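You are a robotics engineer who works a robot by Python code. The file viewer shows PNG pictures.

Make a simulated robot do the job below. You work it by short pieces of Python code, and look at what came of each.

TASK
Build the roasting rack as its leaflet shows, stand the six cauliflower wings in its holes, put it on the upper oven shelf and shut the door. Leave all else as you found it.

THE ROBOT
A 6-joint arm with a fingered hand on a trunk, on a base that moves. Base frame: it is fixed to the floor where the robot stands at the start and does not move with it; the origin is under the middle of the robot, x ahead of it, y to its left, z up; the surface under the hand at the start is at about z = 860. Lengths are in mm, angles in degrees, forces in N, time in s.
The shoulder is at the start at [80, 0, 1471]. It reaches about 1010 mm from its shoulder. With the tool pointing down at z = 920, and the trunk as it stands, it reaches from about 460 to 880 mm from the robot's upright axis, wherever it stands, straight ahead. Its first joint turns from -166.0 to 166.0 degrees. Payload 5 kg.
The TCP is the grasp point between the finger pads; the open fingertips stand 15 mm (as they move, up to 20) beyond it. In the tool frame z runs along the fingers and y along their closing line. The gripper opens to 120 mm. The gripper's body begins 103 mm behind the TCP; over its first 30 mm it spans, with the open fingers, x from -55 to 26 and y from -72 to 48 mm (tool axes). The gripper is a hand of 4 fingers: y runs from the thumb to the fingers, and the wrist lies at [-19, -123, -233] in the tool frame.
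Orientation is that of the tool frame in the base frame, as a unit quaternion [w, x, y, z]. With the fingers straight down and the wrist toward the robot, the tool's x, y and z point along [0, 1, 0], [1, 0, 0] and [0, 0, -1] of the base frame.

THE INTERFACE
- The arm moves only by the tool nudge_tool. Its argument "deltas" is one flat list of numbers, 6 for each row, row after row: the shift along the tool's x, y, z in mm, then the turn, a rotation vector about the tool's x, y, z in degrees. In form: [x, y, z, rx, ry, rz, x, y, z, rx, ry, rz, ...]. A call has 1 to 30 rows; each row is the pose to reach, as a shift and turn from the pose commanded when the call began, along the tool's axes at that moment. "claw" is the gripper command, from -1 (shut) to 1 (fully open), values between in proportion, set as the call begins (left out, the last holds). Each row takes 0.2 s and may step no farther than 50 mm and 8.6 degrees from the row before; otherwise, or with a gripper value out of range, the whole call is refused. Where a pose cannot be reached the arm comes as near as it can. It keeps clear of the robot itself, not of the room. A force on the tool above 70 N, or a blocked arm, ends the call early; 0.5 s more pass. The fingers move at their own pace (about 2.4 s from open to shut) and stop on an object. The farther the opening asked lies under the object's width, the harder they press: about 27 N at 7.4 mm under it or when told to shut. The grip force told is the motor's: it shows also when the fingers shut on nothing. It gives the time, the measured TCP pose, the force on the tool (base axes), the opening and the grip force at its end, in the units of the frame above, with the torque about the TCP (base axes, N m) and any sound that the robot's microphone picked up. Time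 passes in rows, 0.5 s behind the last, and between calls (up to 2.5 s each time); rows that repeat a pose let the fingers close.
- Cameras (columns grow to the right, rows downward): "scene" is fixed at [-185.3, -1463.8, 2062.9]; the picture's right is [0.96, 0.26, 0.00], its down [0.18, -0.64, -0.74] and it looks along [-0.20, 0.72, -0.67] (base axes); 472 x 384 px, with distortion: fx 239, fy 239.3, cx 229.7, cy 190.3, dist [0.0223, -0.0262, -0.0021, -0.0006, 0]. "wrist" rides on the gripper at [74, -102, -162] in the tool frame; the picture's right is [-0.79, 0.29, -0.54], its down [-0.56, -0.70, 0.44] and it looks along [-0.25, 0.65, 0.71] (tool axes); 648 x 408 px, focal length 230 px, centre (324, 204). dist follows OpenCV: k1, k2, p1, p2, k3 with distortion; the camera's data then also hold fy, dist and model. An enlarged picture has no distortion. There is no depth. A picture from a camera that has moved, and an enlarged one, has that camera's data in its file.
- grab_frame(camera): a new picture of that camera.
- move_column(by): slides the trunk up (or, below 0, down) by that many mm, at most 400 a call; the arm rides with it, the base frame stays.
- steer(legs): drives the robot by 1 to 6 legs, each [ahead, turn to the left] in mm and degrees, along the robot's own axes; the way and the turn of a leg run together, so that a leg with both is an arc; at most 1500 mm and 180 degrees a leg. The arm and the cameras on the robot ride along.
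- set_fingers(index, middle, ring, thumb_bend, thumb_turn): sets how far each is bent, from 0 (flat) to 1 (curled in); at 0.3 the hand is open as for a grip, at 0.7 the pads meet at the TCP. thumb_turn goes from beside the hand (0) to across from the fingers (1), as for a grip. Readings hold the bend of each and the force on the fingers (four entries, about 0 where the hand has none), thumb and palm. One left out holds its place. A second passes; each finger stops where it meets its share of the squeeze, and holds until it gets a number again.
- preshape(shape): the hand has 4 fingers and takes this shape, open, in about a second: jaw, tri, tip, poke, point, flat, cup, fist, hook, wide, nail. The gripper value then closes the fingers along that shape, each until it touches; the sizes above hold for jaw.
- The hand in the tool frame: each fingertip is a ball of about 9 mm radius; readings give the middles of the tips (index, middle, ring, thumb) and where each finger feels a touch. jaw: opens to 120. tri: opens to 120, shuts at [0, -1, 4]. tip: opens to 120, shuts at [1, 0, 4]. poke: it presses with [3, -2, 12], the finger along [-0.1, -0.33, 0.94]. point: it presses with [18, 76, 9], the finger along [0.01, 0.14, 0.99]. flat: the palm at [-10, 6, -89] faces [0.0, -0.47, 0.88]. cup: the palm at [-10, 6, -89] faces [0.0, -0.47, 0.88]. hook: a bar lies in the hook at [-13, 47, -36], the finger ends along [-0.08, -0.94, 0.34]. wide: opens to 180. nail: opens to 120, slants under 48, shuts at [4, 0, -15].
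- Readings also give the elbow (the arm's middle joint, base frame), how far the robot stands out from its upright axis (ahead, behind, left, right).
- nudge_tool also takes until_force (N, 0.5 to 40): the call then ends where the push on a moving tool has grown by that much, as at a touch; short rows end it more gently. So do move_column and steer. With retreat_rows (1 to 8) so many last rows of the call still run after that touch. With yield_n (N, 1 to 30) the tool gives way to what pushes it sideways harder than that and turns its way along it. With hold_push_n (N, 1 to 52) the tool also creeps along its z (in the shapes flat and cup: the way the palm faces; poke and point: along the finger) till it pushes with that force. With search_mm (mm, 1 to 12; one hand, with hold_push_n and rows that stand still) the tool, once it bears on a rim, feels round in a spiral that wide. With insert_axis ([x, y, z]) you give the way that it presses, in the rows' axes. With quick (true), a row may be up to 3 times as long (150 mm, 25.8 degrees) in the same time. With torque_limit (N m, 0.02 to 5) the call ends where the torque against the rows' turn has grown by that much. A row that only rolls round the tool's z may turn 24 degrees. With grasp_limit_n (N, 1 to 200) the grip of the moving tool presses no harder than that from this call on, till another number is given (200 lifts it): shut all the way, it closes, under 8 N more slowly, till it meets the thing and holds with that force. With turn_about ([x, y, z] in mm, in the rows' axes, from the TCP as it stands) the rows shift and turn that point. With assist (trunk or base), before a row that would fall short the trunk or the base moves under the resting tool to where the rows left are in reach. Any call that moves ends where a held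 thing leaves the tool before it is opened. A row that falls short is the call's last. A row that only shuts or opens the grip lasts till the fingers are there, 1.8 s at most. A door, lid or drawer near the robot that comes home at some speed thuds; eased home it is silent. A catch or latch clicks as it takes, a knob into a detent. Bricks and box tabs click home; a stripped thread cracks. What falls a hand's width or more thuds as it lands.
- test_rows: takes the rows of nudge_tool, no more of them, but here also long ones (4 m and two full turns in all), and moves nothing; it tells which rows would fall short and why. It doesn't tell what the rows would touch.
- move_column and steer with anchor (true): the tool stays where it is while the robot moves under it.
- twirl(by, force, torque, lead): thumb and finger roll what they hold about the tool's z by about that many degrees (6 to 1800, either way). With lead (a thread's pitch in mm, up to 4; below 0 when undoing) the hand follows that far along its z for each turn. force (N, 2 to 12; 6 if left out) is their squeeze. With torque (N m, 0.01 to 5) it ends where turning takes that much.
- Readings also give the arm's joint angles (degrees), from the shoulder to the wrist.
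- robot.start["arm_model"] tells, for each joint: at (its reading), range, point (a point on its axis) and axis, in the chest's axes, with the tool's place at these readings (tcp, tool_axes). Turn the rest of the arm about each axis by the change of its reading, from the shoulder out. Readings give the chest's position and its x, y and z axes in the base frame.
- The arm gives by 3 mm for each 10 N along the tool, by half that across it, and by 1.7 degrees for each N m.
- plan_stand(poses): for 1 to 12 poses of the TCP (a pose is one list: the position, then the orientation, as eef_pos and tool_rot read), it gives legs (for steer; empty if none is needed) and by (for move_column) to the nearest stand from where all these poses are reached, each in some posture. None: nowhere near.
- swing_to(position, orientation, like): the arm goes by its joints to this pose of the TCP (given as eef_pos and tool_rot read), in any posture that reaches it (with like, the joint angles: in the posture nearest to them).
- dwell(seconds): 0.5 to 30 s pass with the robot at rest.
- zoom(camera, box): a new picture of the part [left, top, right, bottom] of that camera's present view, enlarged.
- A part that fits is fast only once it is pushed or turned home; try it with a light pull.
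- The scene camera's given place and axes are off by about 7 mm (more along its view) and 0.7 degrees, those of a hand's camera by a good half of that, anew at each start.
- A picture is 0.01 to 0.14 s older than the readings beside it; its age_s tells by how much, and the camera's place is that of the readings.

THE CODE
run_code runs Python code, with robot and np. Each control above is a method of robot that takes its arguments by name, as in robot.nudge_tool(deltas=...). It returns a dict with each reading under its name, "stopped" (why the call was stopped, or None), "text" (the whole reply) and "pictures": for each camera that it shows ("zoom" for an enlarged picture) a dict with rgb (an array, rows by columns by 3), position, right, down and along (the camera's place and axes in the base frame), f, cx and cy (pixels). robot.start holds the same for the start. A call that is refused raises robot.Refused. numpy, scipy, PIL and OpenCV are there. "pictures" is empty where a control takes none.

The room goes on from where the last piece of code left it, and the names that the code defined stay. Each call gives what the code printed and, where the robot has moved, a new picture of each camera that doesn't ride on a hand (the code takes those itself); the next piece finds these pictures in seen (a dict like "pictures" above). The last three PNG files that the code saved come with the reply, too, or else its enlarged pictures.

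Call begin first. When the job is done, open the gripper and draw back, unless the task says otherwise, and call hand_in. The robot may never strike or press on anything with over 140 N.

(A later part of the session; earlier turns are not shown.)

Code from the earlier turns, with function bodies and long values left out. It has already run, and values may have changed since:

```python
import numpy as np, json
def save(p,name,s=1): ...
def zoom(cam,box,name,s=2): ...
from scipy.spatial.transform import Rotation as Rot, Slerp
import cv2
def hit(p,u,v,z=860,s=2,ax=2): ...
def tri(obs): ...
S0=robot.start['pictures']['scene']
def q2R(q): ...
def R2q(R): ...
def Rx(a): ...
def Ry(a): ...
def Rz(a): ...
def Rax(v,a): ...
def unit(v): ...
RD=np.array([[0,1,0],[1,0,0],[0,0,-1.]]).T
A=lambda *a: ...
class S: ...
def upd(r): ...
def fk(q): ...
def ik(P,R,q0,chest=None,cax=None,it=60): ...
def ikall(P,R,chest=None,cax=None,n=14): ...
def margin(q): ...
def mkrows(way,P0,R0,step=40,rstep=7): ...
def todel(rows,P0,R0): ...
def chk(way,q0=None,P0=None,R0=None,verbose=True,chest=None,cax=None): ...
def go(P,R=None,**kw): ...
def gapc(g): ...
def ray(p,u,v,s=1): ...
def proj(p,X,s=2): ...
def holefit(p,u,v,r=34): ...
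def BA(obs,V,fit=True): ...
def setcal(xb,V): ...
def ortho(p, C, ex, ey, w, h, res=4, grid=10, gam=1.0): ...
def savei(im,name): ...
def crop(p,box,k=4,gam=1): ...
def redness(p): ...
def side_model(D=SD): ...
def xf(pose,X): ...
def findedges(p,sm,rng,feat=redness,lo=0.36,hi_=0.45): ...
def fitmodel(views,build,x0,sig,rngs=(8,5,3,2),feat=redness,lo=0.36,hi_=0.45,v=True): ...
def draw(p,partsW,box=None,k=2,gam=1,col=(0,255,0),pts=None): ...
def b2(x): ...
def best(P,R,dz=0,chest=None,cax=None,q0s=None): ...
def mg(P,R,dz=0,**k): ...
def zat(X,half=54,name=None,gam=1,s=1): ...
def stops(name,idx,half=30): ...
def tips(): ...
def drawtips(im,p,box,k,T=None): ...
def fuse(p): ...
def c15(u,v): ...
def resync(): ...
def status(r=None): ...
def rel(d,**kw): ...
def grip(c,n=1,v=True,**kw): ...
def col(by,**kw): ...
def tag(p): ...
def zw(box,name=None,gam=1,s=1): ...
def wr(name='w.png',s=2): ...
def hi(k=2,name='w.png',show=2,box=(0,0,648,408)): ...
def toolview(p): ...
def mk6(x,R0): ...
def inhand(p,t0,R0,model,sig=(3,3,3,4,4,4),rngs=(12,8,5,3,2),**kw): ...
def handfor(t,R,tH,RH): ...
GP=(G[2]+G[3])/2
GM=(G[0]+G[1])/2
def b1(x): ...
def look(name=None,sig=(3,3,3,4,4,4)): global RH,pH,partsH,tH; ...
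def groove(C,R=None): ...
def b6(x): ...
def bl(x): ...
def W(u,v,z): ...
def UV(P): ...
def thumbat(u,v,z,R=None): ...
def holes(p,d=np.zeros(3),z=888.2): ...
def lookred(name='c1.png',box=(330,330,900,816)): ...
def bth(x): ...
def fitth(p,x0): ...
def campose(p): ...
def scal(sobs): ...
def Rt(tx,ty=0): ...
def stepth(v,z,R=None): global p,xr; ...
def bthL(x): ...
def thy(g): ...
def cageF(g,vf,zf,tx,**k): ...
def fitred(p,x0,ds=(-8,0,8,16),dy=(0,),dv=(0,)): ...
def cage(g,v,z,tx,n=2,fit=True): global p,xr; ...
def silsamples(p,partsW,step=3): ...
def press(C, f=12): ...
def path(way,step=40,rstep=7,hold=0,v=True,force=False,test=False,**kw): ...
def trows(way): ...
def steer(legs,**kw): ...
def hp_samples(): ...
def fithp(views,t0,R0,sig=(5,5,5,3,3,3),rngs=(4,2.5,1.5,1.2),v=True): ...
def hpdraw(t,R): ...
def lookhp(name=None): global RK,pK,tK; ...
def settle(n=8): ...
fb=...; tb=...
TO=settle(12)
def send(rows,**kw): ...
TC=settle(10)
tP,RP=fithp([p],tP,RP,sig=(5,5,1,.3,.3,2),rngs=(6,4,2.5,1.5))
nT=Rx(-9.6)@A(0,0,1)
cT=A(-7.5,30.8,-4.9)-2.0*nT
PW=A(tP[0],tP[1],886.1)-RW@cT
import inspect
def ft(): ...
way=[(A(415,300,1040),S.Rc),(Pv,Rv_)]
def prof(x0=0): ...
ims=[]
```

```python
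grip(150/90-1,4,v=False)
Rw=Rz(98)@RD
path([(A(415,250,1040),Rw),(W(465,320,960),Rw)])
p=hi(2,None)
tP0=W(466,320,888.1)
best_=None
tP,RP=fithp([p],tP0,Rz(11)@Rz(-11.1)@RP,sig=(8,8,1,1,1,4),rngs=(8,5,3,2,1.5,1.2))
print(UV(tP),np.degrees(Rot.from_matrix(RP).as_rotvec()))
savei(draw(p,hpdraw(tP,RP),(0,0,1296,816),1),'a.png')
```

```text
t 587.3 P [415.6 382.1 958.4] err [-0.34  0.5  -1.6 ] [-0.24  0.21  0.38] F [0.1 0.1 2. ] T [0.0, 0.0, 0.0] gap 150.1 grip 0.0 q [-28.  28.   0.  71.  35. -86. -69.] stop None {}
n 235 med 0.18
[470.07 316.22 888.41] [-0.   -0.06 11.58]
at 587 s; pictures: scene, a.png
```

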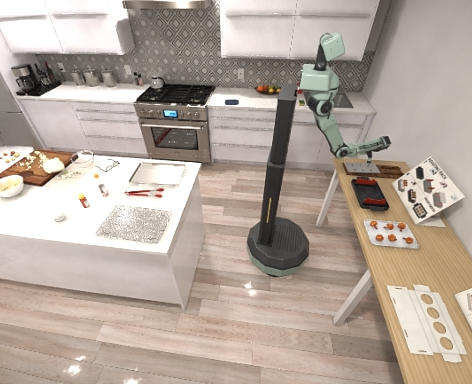

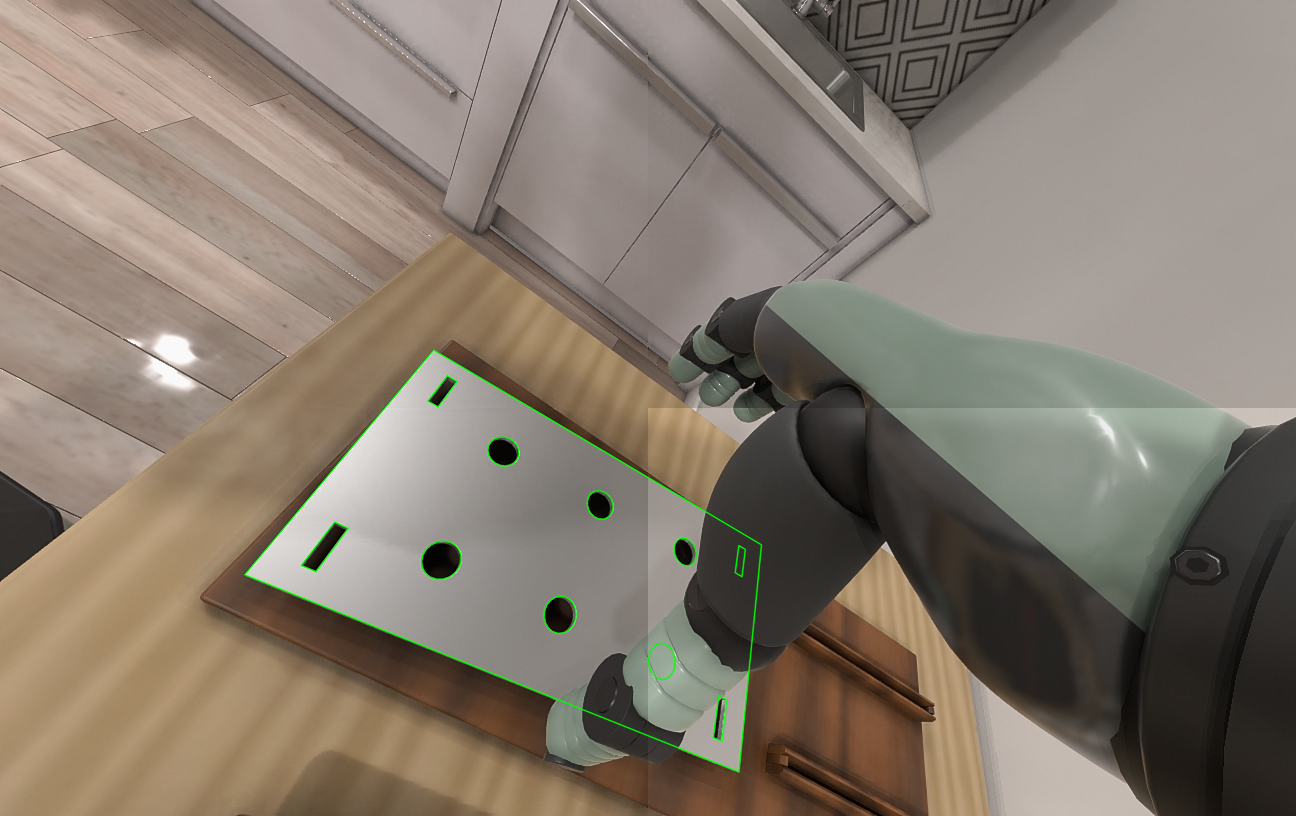

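```python
print([UV(hit(p,u,v,870.5,1)) for u,v in((203,598),(450,705),(690,812))])
yawP=11.6
RW=Rz(yawP+90)@RD@Rx(-2.0)
PW=tP-Rz(yawP+90)@RD@A(-4,0,0);PW[2]=883.6
print(PW,[ (PW+RW@A(*t)).round(1) for t in ((8.4,74.1,1.4),(-14,74,2.1),(-35,75,-2.5),(0,-74.8,-1))])
grip(146/90-1,3,v=False)
go(PW+A(0,0,30),RW);go(PW+A(0,0,12),RW);go(PW+A(0,0,12),RW)
S.learn=False
S.F0=np.array(robot.dwell(seconds=1)['mean force']);print(S.F0)
go(PW,RW,step=4,until_force=4)
print(tips())
RK0=S.R.T@RP;RK=RK0.copy();tK=S.R.T@(tP-S.P)
lookhp('a.png')
```

```text
[array([341.27, 232.25, 870.5 ]), array([447.37, 234.14, 870.5 ]), array([586.47, 235.47, 870.5 ])]
[417.57 377.76 883.6 ] [array([394.4, 448.7, 884.8]), array([416.4, 453.1, 884.1]), array([436.8, 458.1, 888.7]), array([432.6, 304.5, 882. ])]
t 589.1 P [417.7 378.4 912.7] err [ 0.13  0.64 -0.9 ] [-0.32  0.46 -0.11] F [0.8 0.6 0.5] T [0.01, -0.04, -0.02] gap 145.9 grip 0.0 q [-26.  30.   0.  60.  38. -81. -78.] stop None {}
t 589.7 P [417.4 376.4 895.4] err [-0.17 -1.36 -0.2 ] [ 0.05  0.26 -0.  ] F [ 0.9  0.8 -0.4] T [0.01, -0.02, 0.01] gap 145.9 grip 0.1 q [-26.  30.   0.  56.  39. -78. -81.] stop None {}
t 589.9 P [417.2 376.2 895.9] err [-0.37 -1.56  0.3 ] [ 0.06  0.15 -0.01] F [-0.2 -0.6  0.2] T [-0.01, 0.04, 0.0] gap 145.9 grip 0.2 q [-26.  30.   0.  57.  39. -78. -81.] stop None {}
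[ 0.09  0.04 -0.09]
t 592.0 P [418.1 376.4 883.2] err [ 0.53 -1.36 -0.4 ] [ 0.06  0.15 -0.01] F [-0.4 -0.6 -0.6] T [0.01, -0.01, 0.01] gap 145.9 grip 0.0 q [-26.  30.   0.  54.  39. -76. -82.] stop None {}
[[394.65 453.96 890.56]
 [415.44 458.58 889.12]
 [436.43 463.78 892.51]
 [435.01 294.99 885.77]]
592.0 in tool [-4.22  1.27 -4.22] rot [-0.14  0.21  0.02] [0.0, 0.0, 0.1, 0.1, 0.0, 0.0] 0.0 145.9
at 592 s; pictures: scene, a.png
```

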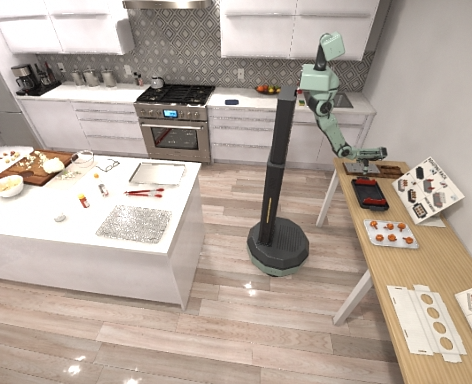

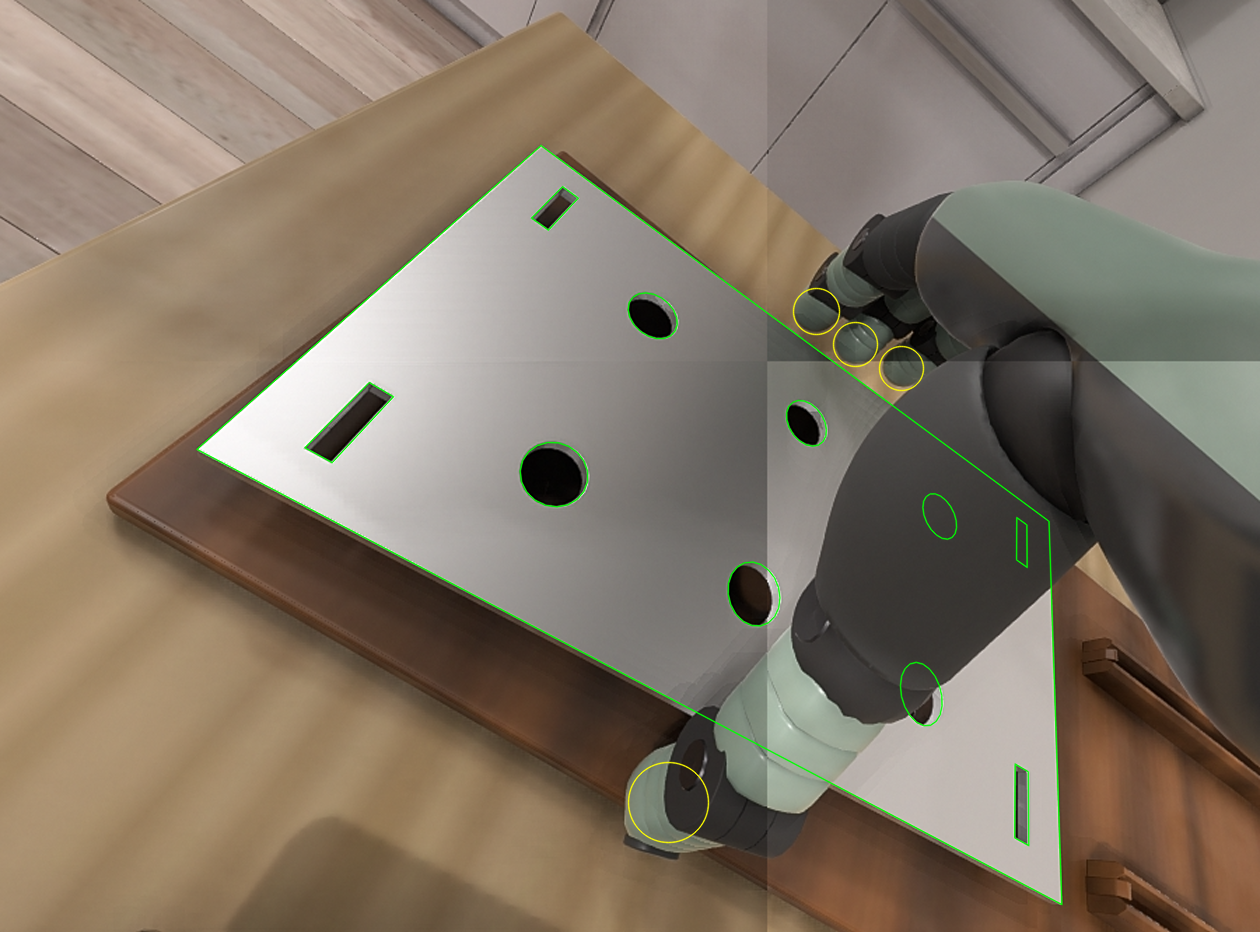

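```python
def fr():
    r=S.r;print(r['t'],'gap',r['finger_gap'],'grip',r['grip_force'],r['finger forces'],'F',r.get('mean force',r['ft_force']),'T',r['wrist_torque']);print('  tips',r['fingertips'],'\n  touch',r['touch'])
grip(135/90-1,4,v=False,grasp_limit_n=9);fr()
grip(120/90-1,8,v=False);fr()
upd(robot.dwell(seconds=1));fr()
lookhp('a.png');print(tips())
```

```text
593.4 gap 136.9 grip 0.1 [0.2, 0.0, 0.0, 0.1, 0.0, 0.1] F [-0.15, 0.03, -0.03] T [0.0, 0.0, 0.02]
Traceback (most recent call last):
  File "code109", line 3, in <module>
    grip(135/90-1,4,v=False,grasp_limit_n=9);fr()
                                             ~~^^
  File "code109", line 2, in fr
    r=S.r;print(r['t'],'gap',r['finger_gap'],'grip',r['grip_force'],r['finger forces'],'F',r.get('mean force',r['ft_force']),'T',r['wrist_torque']);print('  tips',r['fingertips'],'\n  touch',r['touch'])
                                                                                                                                                                                               ~^^^^^^^^^
KeyError: 'touch'
at 593 s; pictures: scene
```

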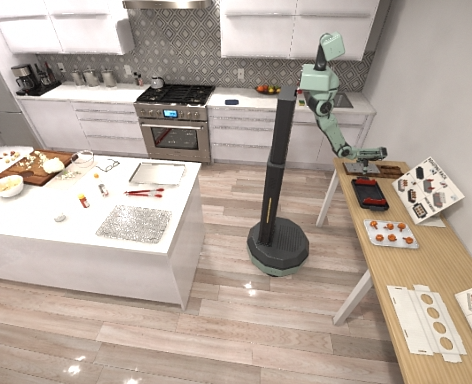

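```python
def fr():
    r=S.r;print(r['t'],'gap',r['finger_gap'],'grip',r['grip_force'],r['finger forces'],'F',r.get('mean force',r['ft_force']),'T',r['wrist_torque']);print('  tips',r['fingertips'],'\n  touch',r.get('touch'))
grip(120/90-1,8,v=False);fr()
upd(robot.dwell(seconds=1));fr()
lookhp('a.png');print(tips())
```

```text
595.8 gap 128.6 grip 8.8 [5.7, 2.1, 2.0, 0.0, 8.6, 0.0] F [-0.01, 1.02, 1.02] T [0.17, 0.03, 0.02]
  tips [[8.5, 72.6, 0.7], [-13.7, 73.0, 2.2], [-34.1, 72.7, -1.1], [0.0, -73.6, 0.0]] 
  touch [[8.0, 65.8, -0.8], [-14.1, 66.2, 2.1], [-34.9, 65.6, -0.5], [0.2, -66.4, -4.5]]
596.8 gap 128.6 grip 9.1 [5.6, 2.1, 2.0, 0.0, 8.6, 0.1] F [-0.36, 1.05, 1.23] T [0.12, 0.02, 0.01]
  tips [[8.5, 72.6, 0.7], [-13.7, 73.0, 2.2], [-34.1, 72.7, -1.1], [0.0, -73.6, 0.0]] 
  touch [[9.0, 65.9, -1.0], [-13.8, 66.5, 2.7], [-34.3, 66.0, -0.2], [0.0, -66.1, -4.9]]
596.8 in tool [-4.11  0.56 -3.74] rot [-0.27  0.19 -0.16] [5.6, 2.1, 2.0, 0.0, 8.6, 0.1] 9.1 128.6
[[394.99 445.98 885.85]
 [416.64 450.89 884.32]
 [436.72 454.57 887.57]
 [432.67 304.56 880.63]]
at 597 s; pictures: scene, a.png
```

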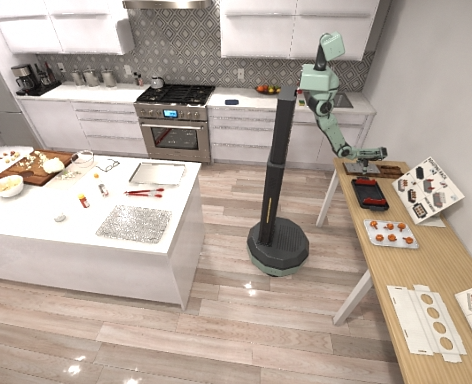

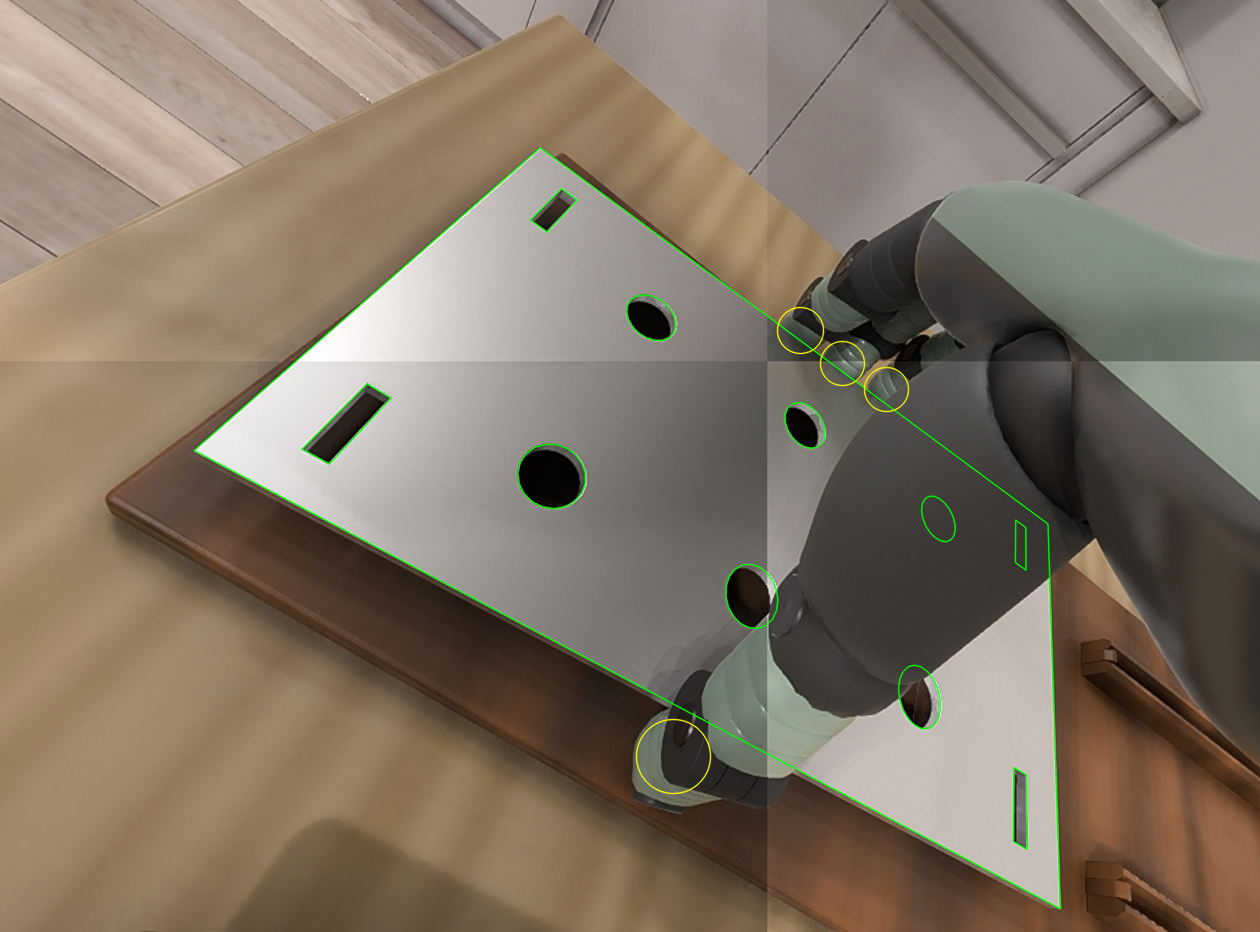

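```python
rel((0,0,3),step=1.5,v=False);fr()
rel((0,0,3),step=1.5,v=False);upd(robot.dwell(seconds=1));fr();lookhp()
upd(robot.dwell(seconds=3));fr();lookhp('a.png')
```

```text
597.5 gap 128.5 grip 8.7 [5.5, 2.4, 1.0, 0.0, 9.1, 0.1] F [-0.1, 0.6, -3.1] T [0.02, 0.02, -0.01]
  tips [[8.3, 73.2, 2.1], [-13.7, 73.0, 2.2], [-35.2, 73.5, -1.3], [0.0, -73.6, 0.0]] 
  touch [[8.0, 65.8, 0.0], [-13.5, 65.9, 2.1], [-35.4, 66.2, -0.2], [-0.4, -66.1, -5.5]]
599.2 gap 128.5 grip 9.1 [5.7, 2.9, 0.2, 0.0, 8.9, 0.0] F [-0.14, -0.18, -3.08] T [0.01, -0.01, 0.03]
  tips [[8.3, 73.2, 2.1], [-14.1, 74.0, 2.8], [-36.1, 74.0, -2.9], [-1.4, -73.6, -0.4]] 
  touch [[8.1, 66.7, -0.1], [-13.4, 65.9, 1.9], None, [-1.2, -66.3, -4.7]]
599.2 in tool [-4.4   0.87 -2.83] rot [-0.65  0.91  0.22] [5.7, 2.9, 0.2, 0.0, 8.9, 0.0] 9.1 128.5
602.2 gap 129.9 grip 9.1 [6.3, 2.8, 0.0, 0.0, 9.3, 0.0] F [0.05, 0.07, -3.42] T [0.01, 0.03, -0.01]
  tips [[7.1, 72.8, 1.1], [-14.1, 74.0, 2.8], [-36.8, 75.1, -3.4], [0.1, -72.4, -0.1]] 
  touch [[7.5, 68.0, 0.2], [-14.1, 66.3, 2.0], None, [0.0, -64.8, -5.4]]
602.2 in tool [-4.22  1.04 -3.1 ] rot [-0.5   2.16 -0.16] [6.3, 2.8, 0.0, 0.0, 9.3, 0.0] 9.1 129.9
at 602 s; pictures: scene, a.png
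```

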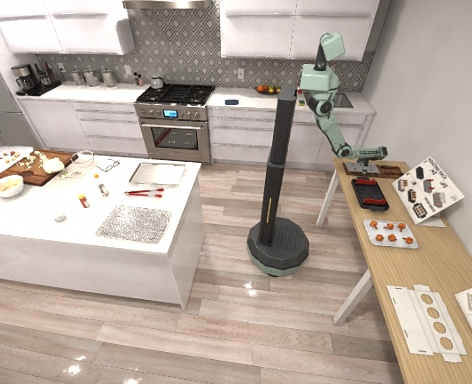

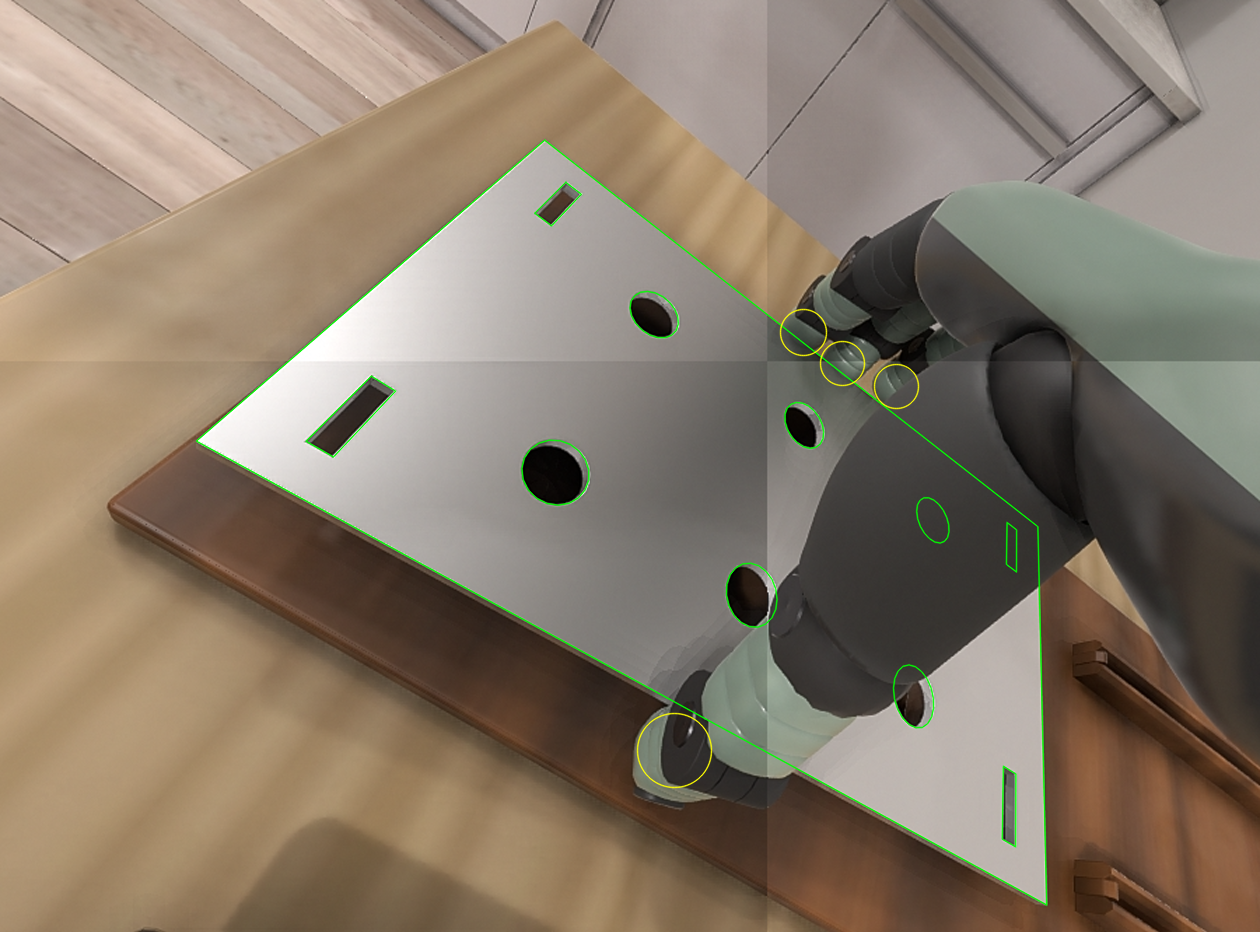

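```python
rel((0,0,-5.5),step=1.5,v=False);upd(robot.dwell(seconds=0.5));fr();lookhp()
grip(139/90-1,5,v=False);fr();lookhp()
d=S.R@A(tK[0]-0.0,tK[1],0);d[2]=0;print(d)
go(S.Pc+d-A(0,0,0.8),v=False,step=2);tK[0]=0;tK[1]=0;lookhp();print(tips())
```

```text
603.9 gap 129.3 grip 9.1 [5.9, 2.9, 0.0, 0.1, 9.2, 0.0] F [-0.07, -0.49, -0.54] T [0.13, 0.03, -0.01]
  tips [[7.1, 74.1, 1.5], [-14.1, 74.0, 2.8], [-36.8, 75.1, -3.4], [0.1, -72.4, -0.1]] 
  touch [[8.0, 67.1, -0.9], [-14.2, 67.6, 1.6], None, [0.0, -65.2, -5.0]]
603.9 in tool [-4.16  1.13 -3.41] rot [-0.51  0.17 -0.12] [5.9, 2.9, 0.0, 0.1, 9.2, 0.0] 9.1 129.3
605.9 gap 140.3 grip 0.1 [0.0, 0.0, 0.0, 0.0, 0.1, 0.0] F [-0.06, -0.02, -0.18] T [0.01, -0.01, -0.02]
  tips [[7.9, 78.0, -1.7], [-13.8, 78.9, -1.0], [-36.8, 79.1, -6.1], [0.2, -79.1, -3.5]] 
  touch None
605.9 in tool [-4.15  1.17 -3.64] rot [-0.09  0.17 -0.17] [0.0, 0.0, 0.0, 0.0, 0.1, 0.0] 0.1 140.3
[3.83 1.98 0.  ]
606.9 in tool [ 0.11  0.71 -4.73] rot [-0.08  0.14 -0.17] [0.0, 0.1, 0.0, 0.0, 0.0, 0.1] 0.1 140.3
[[398.67 453.66 888.36]
 [419.75 458.88 887.64]
 [442.3  463.48 892.69]
 [437.46 301.27 884.42]]
at 607 s; pictures: scene, 1025_zoom.png, 1026_zoom.png, 1027_zoom.png
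```

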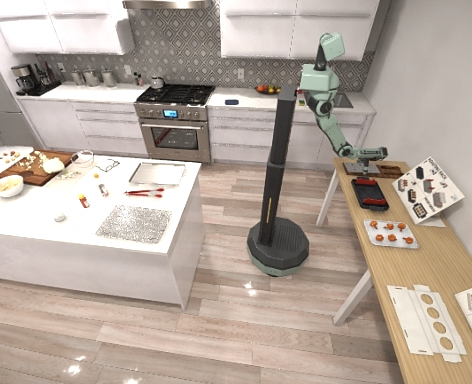

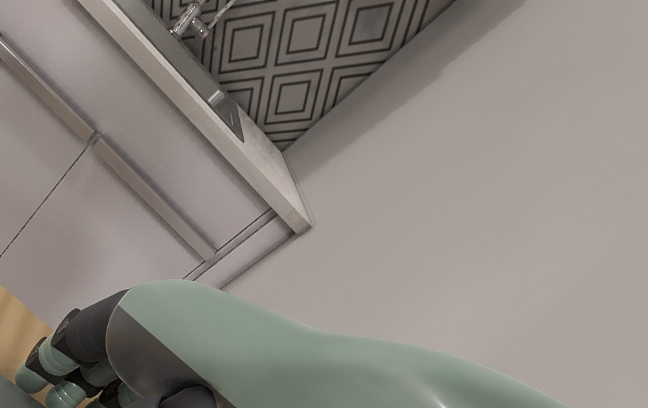

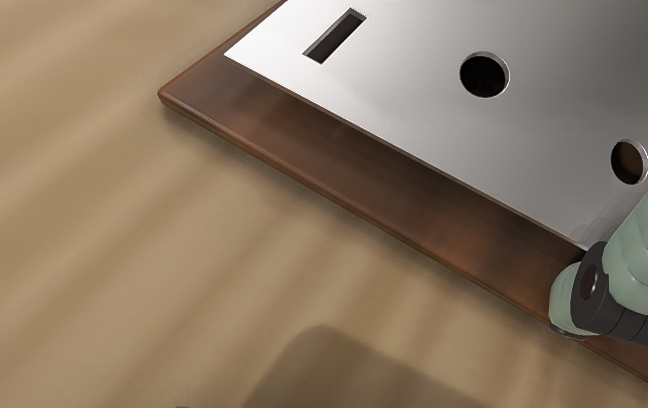

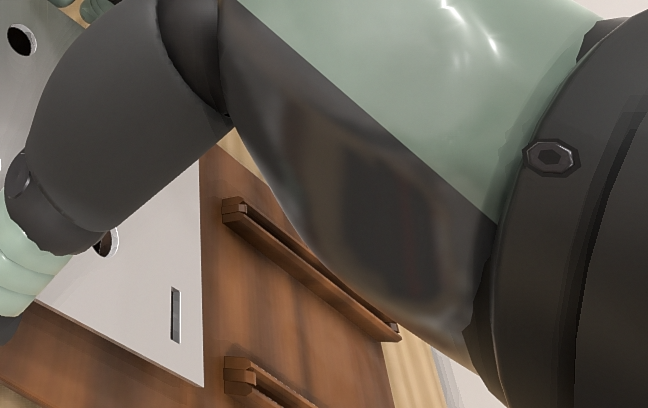

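```python
grip(120/90-1,9,v=False,grasp_limit_n=11);upd(robot.dwell(seconds=0.5));fr();lookhp()
rel((0,0,10),step=1.5,v=False);fr();lookhp()
for k in range(3):
    upd(robot.dwell(seconds=2.5));lookhp('a.png' if k==2 else None)
fr()
```

```text
609.9 gap 127.8 grip 10.2 [6.4, 3.1, 2.7, 0.0, 11.9, 0.0] F [0.0, -0.07, 2.06] T [-0.01, 0.0, 0.07]
  tips [[8.3, 73.1, 2.4], [-13.1, 73.0, 1.5], [-36.2, 72.9, -0.4], [0.4, -74.3, 0.1]] 
  touch [[8.4, 66.5, -1.1], [-14.4, 66.3, 2.2], [-35.5, 65.9, -0.3], [0.0, -65.9, -4.8]]
609.9 in tool [ 0.34  0.43 -3.88] rot [-0.1   0.15 -0.35] [6.4, 3.1, 2.7, 0.0, 11.9, 0.0] 10.2 127.8
611.7 gap 127.8 grip 11.1 [6.2, 2.8, 2.6, 0.0, 11.6, 0.1] F [-0.5, 0.1, -4.0] T [0.0, -0.02, 0.0]
  tips [[8.3, 73.1, 2.4], [-13.1, 73.0, 1.5], [-36.2, 72.9, -0.4], [0.4, -74.3, 0.1]] 
  touch [[7.8, 65.6, 0.4], [-14.4, 66.5, 2.1], [-36.3, 65.4, -1.3], [-0.2, -65.9, -5.5]]
611.7 in tool [ 0.33  0.31 -2.75] rot [-0.01 -1.68 -0.34] [6.2, 2.8, 2.6, 0.0, 11.6, 0.1] 11.1 127.8
614.2 in tool [ 0.44  0.25 -3.02] rot [ 0.19 -0.94 -0.28] [6.3, 2.8, 2.7, 0.0, 11.9, 0.0] 10.8 128.6
616.7 in tool [ 0.42  0.24 -2.99] rot [ 0.13 -1.04 -0.3 ] [6.1, 2.7, 2.7, 0.0, 11.7, 0.0] 10.8 128.6
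619.2 in tool [ 0.43  0.24 -2.98] rot [ 0.13 -1.06 -0.31] [6.0, 2.8, 2.7, 0.0, 11.7, 0.0] 10.7 128.6
619.2 gap 128.6 grip 10.7 [6.0, 2.8, 2.7, 0.0, 11.7, 0.0] F [-0.14, -0.11, -3.34] T [0.0, -0.02, -0.02]
  tips [[9.0, 73.5, 1.1], [-13.1, 73.0, 1.5], [-35.0, 72.0, -1.3], [0.4, -74.3, 0.1]] 
  touch [[7.1, 65.4, -0.6], [-14.2, 66.3, 2.1], [-34.9, 66.3, -0.9], [0.0, -66.2, -4.5]]
at 619 s; pictures: scene, a.png
```

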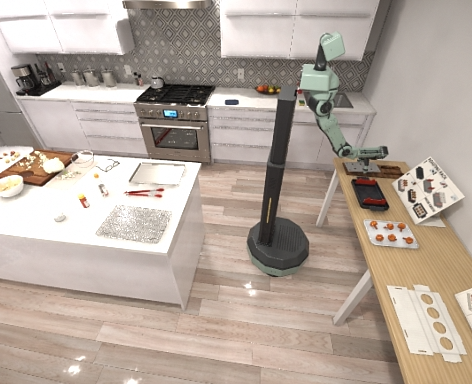

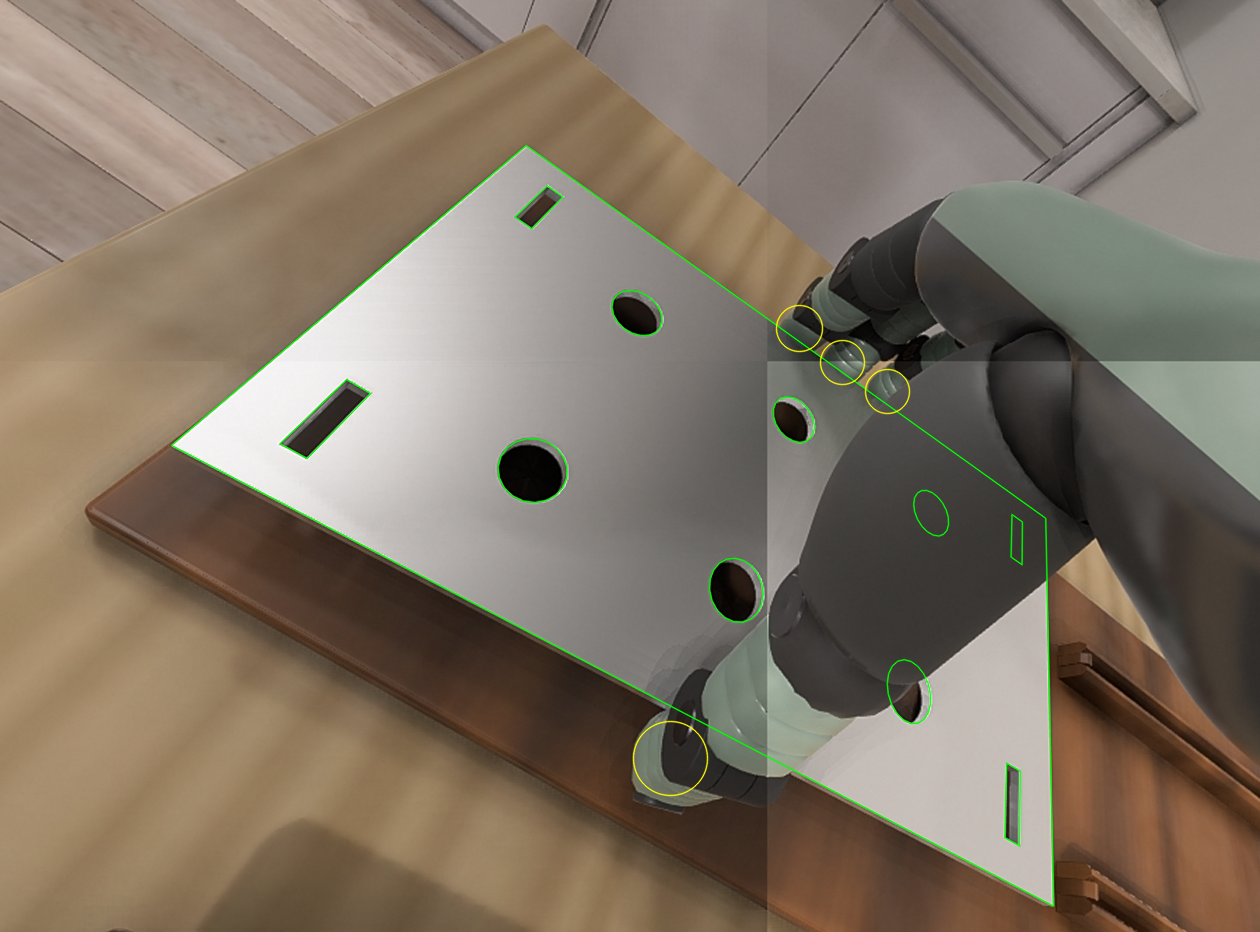

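```python
def ease(P1,R1,n,**kw):
    P0,R0=S.Pc.copy(),S.Rc.copy();rv=Rot.from_matrix(R0.T@R1).as_rotvec()
    s=(np.arange(1,n+1))/n;s=s*s*(3-2*s)
    rows=[(P0+(np.array(P1)-P0)*a,R0@Rot.from_rotvec(rv*a).as_matrix()) for a in s]
    w=chk(rows,verbose=False)
    if w[0]>5: raise Exception('unreach %s'%(w,))
    r=send(rows,**kw)
    if 'out of reach' in r['text']: resync();print(r['text'][:400])
    return r
PCc=(GM+GP)/2;print(PCc,GM,GP)
RPt=Rz(-81.7)
Pt,Rt_=handfor(A(PCc[0],PCc[1],965),RPt,tK,RK)
P1=S.Pc+A(0,0,70)
print(Pt,chk([(P1,S.Rc),(Pt,Rt_),(Pt-A(0,0,47),Rt_)]),trows([(P1,S.Rc),(Pt,Rt_),(Pt-A(0,0,47),Rt_)]))
ease(P1,S.Rc,10);fr();lookhp('a.png')
```

```text
[437.19  62.05 884.3 ] [452.59 -44.99 884.3 ] [421.78 169.09 884.3 ]
chk err 0.0 margin 28 jump 8 [ -2.78  -2.38   0.   104.61   5.2  -63.56  -6.08]
[437.11  61.67 962.01] (0.023639908862629948, 27.760750498196685, np.float64(7.562361079229667), array([ -2.78,  -2.38,   0.  , 104.61,   5.2 , -63.56,  -6.08])) (True, 'every row is in reach')
621.6 gap 127.5 grip 11.5 [5.6, 2.9, 2.3, 0.0, 11.0, 0.0] F [0.0, 0.4, -3.4] T [0.0, -0.01, -0.02]
  tips [[7.1, 71.7, 1.5], [-14.1, 72.8, 2.9], [-35.5, 72.2, -1.4], [0.4, -74.3, 0.1]] 
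  touch [[7.7, 66.3, 0.9], [-13.9, 66.3, 2.1], [-35.8, 66.2, -0.8], [-0.2, -66.2, -5.5]]
621.6 in tool [ 0.4   0.27 -2.48] rot [ 0.02 -1.85 -0.38] [5.6, 2.9, 2.3, 0.0, 11.0, 0.0] 11.5 127.5
at 622 s; pictures: scene, a.png
```

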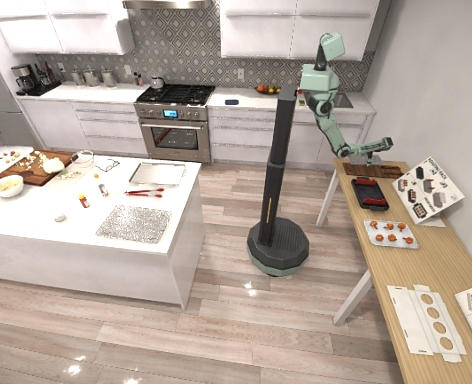

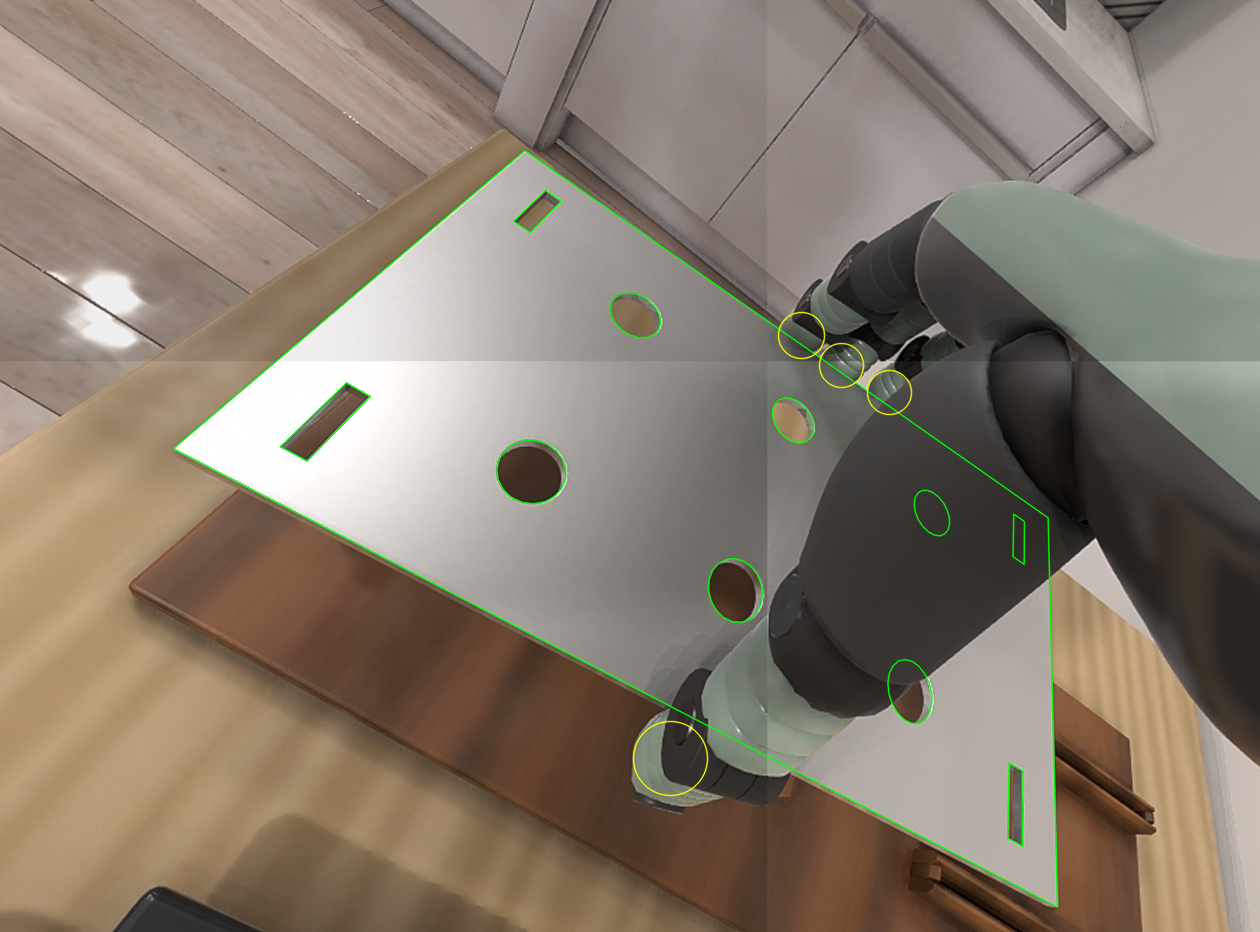

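```python
Pt,Rt_=handfor(A(PCc[0],PCc[1],962),RPt,tK,RK)
Rm=S.Rc@Rot.from_rotvec(0.5*Rot.from_matrix(S.Rc.T@Rt_).as_rotvec()).as_matrix()
ease((S.Pc+Pt)/2,Rm,16);lookhp()
if abs(tK[2]+2.5)<1.5:
    ease(Pt,Rt_,16);upd(robot.dwell(seconds=0.5));fr();lookhp()
tw=S.P+S.R@tK;Rw_=S.R@RK;print(tw,np.degrees(Rot.from_matrix(RPt.T@Rw_).as_rotvec()))
savei(draw(pK,hpdraw(tw,Rw_),(0,0,1296,816),1),'a.png')
z=zoom('scene',(335,150,415,215),'c.png',2)
```

```text
625.4 in tool [ 0.42  0.26 -2.45] rot [ 0.02 -1.78 -0.36] [5.6, 3.0, 2.6, 0.0, 11.2, 0.1] 10.7 128.2
629.4 gap 126.9 grip 11.2 [5.5, 3.5, 2.8, 0.1, 11.7, 0.0] F [0.01, 0.05, -3.34] T [-0.01, 0.01, -0.01]
  tips [[7.8, 71.7, 1.7], [-14.2, 72.5, 2.9], [-34.2, 73.7, -1.0], [-0.7, -74.1, 0.0]] 
  touch [[7.9, 67.1, 2.5], [-13.9, 65.9, 1.8], [-35.2, 65.6, -0.9], [-0.9, -66.3, -3.4]]
629.4 in tool [ 0.07  0.67 -1.86] rot [-0.54 -3.7  -0.12] [5.5, 3.5, 2.8, 0.1, 11.7, 0.0] 11.2 126.9
[437.79  62.69 959.68] [-0.43 -1.7   0.46]
at 629 s; pictures: scene, a.png, c.png
```

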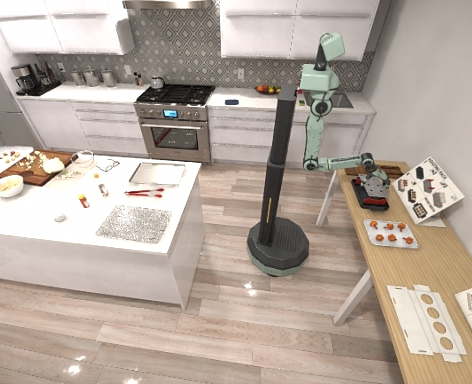

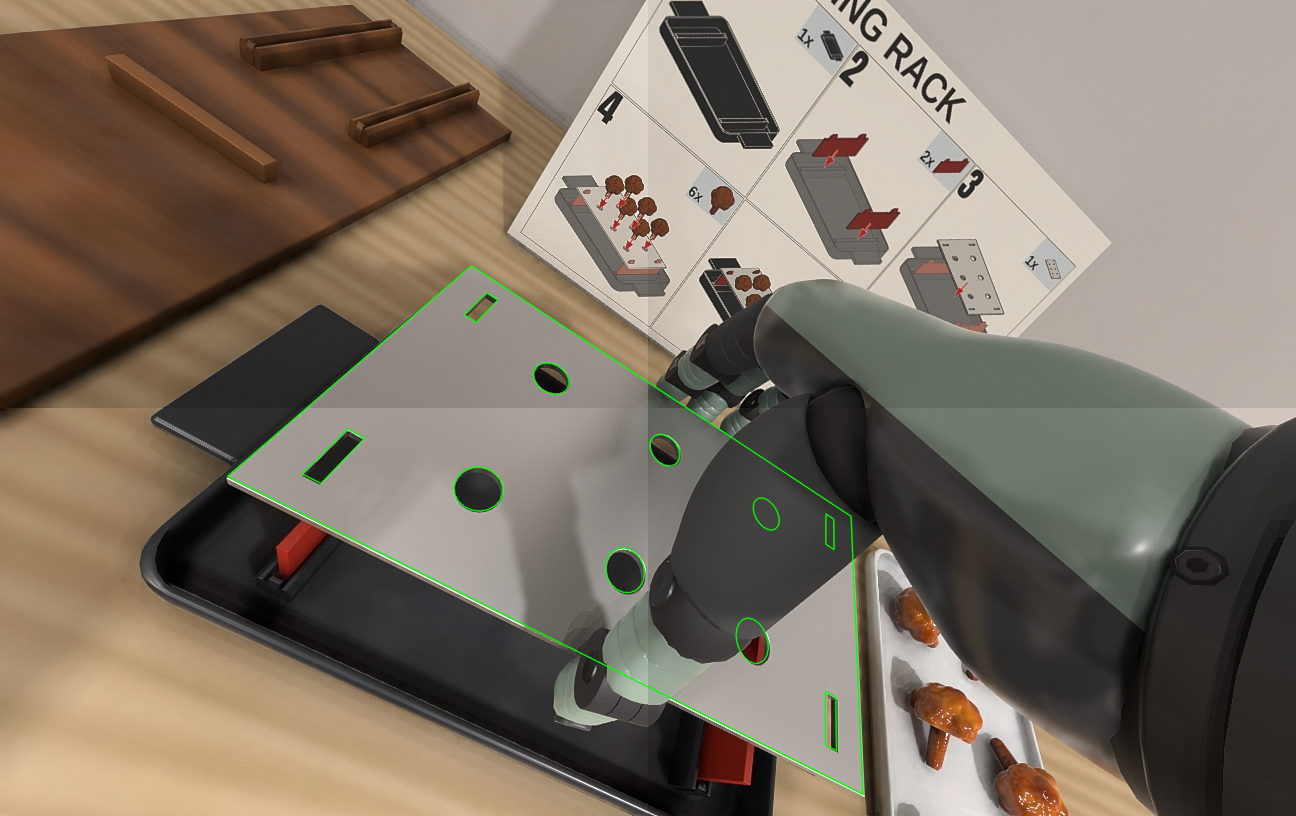

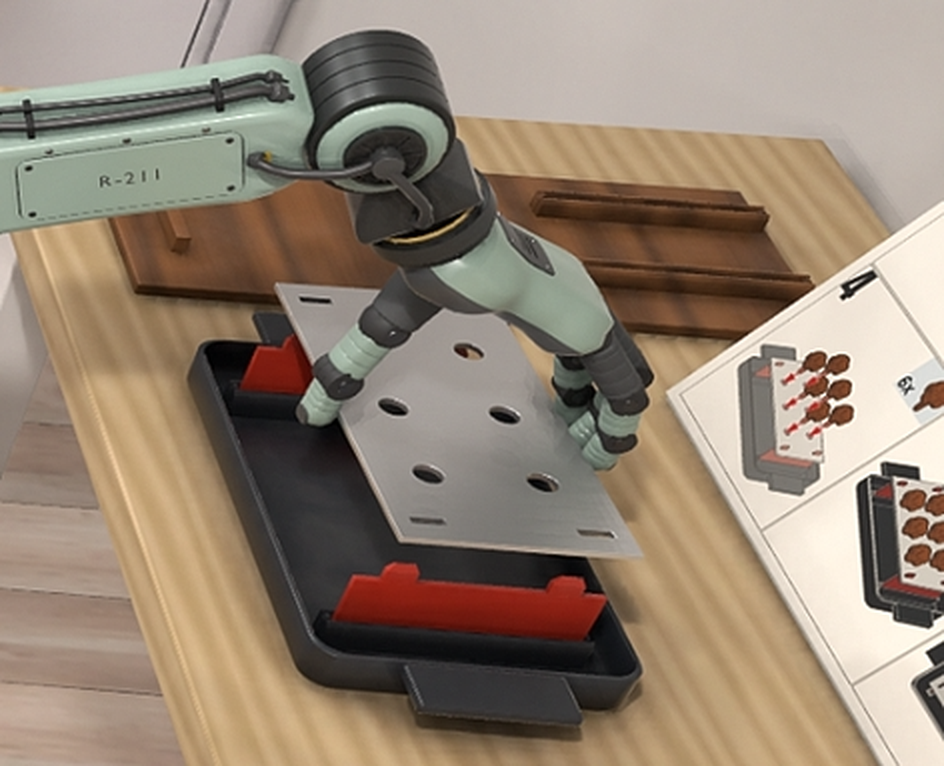

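```python
def plate_now(): return S.P+S.R@tK,S.R@RK
Pt,Rt_=handfor(A(PCc[0],PCc[1],936),RPt,tK,RK)
ease(Pt,Rt_,7);lookhp();tw,Rw_=plate_now();print(tw,np.degrees(Rot.from_matrix(RPt.T@Rw_).as_rotvec()));fr()
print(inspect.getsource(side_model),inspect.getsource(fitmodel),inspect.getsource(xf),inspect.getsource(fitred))
savei(draw(pK,hpdraw(tw,Rw_),(0,200,1000,816),1.3),'a.png')
z=zoom('scene',(345,165,405,214),'c.png',2)
```

```text
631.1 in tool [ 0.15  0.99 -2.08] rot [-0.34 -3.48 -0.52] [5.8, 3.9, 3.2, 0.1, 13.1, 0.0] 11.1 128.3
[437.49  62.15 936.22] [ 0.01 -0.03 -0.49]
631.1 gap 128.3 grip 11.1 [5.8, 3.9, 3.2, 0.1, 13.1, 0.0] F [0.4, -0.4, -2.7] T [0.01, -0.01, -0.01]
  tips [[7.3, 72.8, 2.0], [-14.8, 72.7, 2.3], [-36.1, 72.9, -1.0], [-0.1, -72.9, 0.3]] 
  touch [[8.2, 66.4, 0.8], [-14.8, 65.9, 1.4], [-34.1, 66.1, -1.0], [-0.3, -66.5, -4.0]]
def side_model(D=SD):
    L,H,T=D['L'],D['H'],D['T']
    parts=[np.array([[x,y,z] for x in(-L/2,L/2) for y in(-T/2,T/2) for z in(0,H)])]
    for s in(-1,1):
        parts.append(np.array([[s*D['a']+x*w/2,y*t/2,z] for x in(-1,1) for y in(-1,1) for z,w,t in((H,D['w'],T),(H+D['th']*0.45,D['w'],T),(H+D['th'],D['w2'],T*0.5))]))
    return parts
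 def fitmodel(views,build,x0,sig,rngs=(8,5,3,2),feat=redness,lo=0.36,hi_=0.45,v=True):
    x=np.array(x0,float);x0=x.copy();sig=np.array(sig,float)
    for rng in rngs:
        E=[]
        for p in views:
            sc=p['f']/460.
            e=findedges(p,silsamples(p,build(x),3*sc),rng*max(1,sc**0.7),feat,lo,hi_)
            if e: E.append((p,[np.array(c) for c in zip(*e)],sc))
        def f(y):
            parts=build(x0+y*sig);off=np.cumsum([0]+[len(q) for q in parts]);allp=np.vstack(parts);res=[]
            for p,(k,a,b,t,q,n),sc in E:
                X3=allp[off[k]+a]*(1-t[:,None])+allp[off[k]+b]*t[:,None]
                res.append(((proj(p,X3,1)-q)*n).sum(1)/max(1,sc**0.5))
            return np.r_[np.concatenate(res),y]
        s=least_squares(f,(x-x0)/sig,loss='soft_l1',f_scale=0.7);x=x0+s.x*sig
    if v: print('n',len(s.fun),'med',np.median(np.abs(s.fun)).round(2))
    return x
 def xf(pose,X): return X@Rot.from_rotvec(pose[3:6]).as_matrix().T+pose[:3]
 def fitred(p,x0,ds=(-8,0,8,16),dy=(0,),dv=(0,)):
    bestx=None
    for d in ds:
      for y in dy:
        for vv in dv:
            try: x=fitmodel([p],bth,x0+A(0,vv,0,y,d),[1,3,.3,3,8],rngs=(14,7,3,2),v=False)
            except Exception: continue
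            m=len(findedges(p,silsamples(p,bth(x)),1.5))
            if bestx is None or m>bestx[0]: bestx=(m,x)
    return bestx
at 631 s; pictures: scene, a.png, c.png
```

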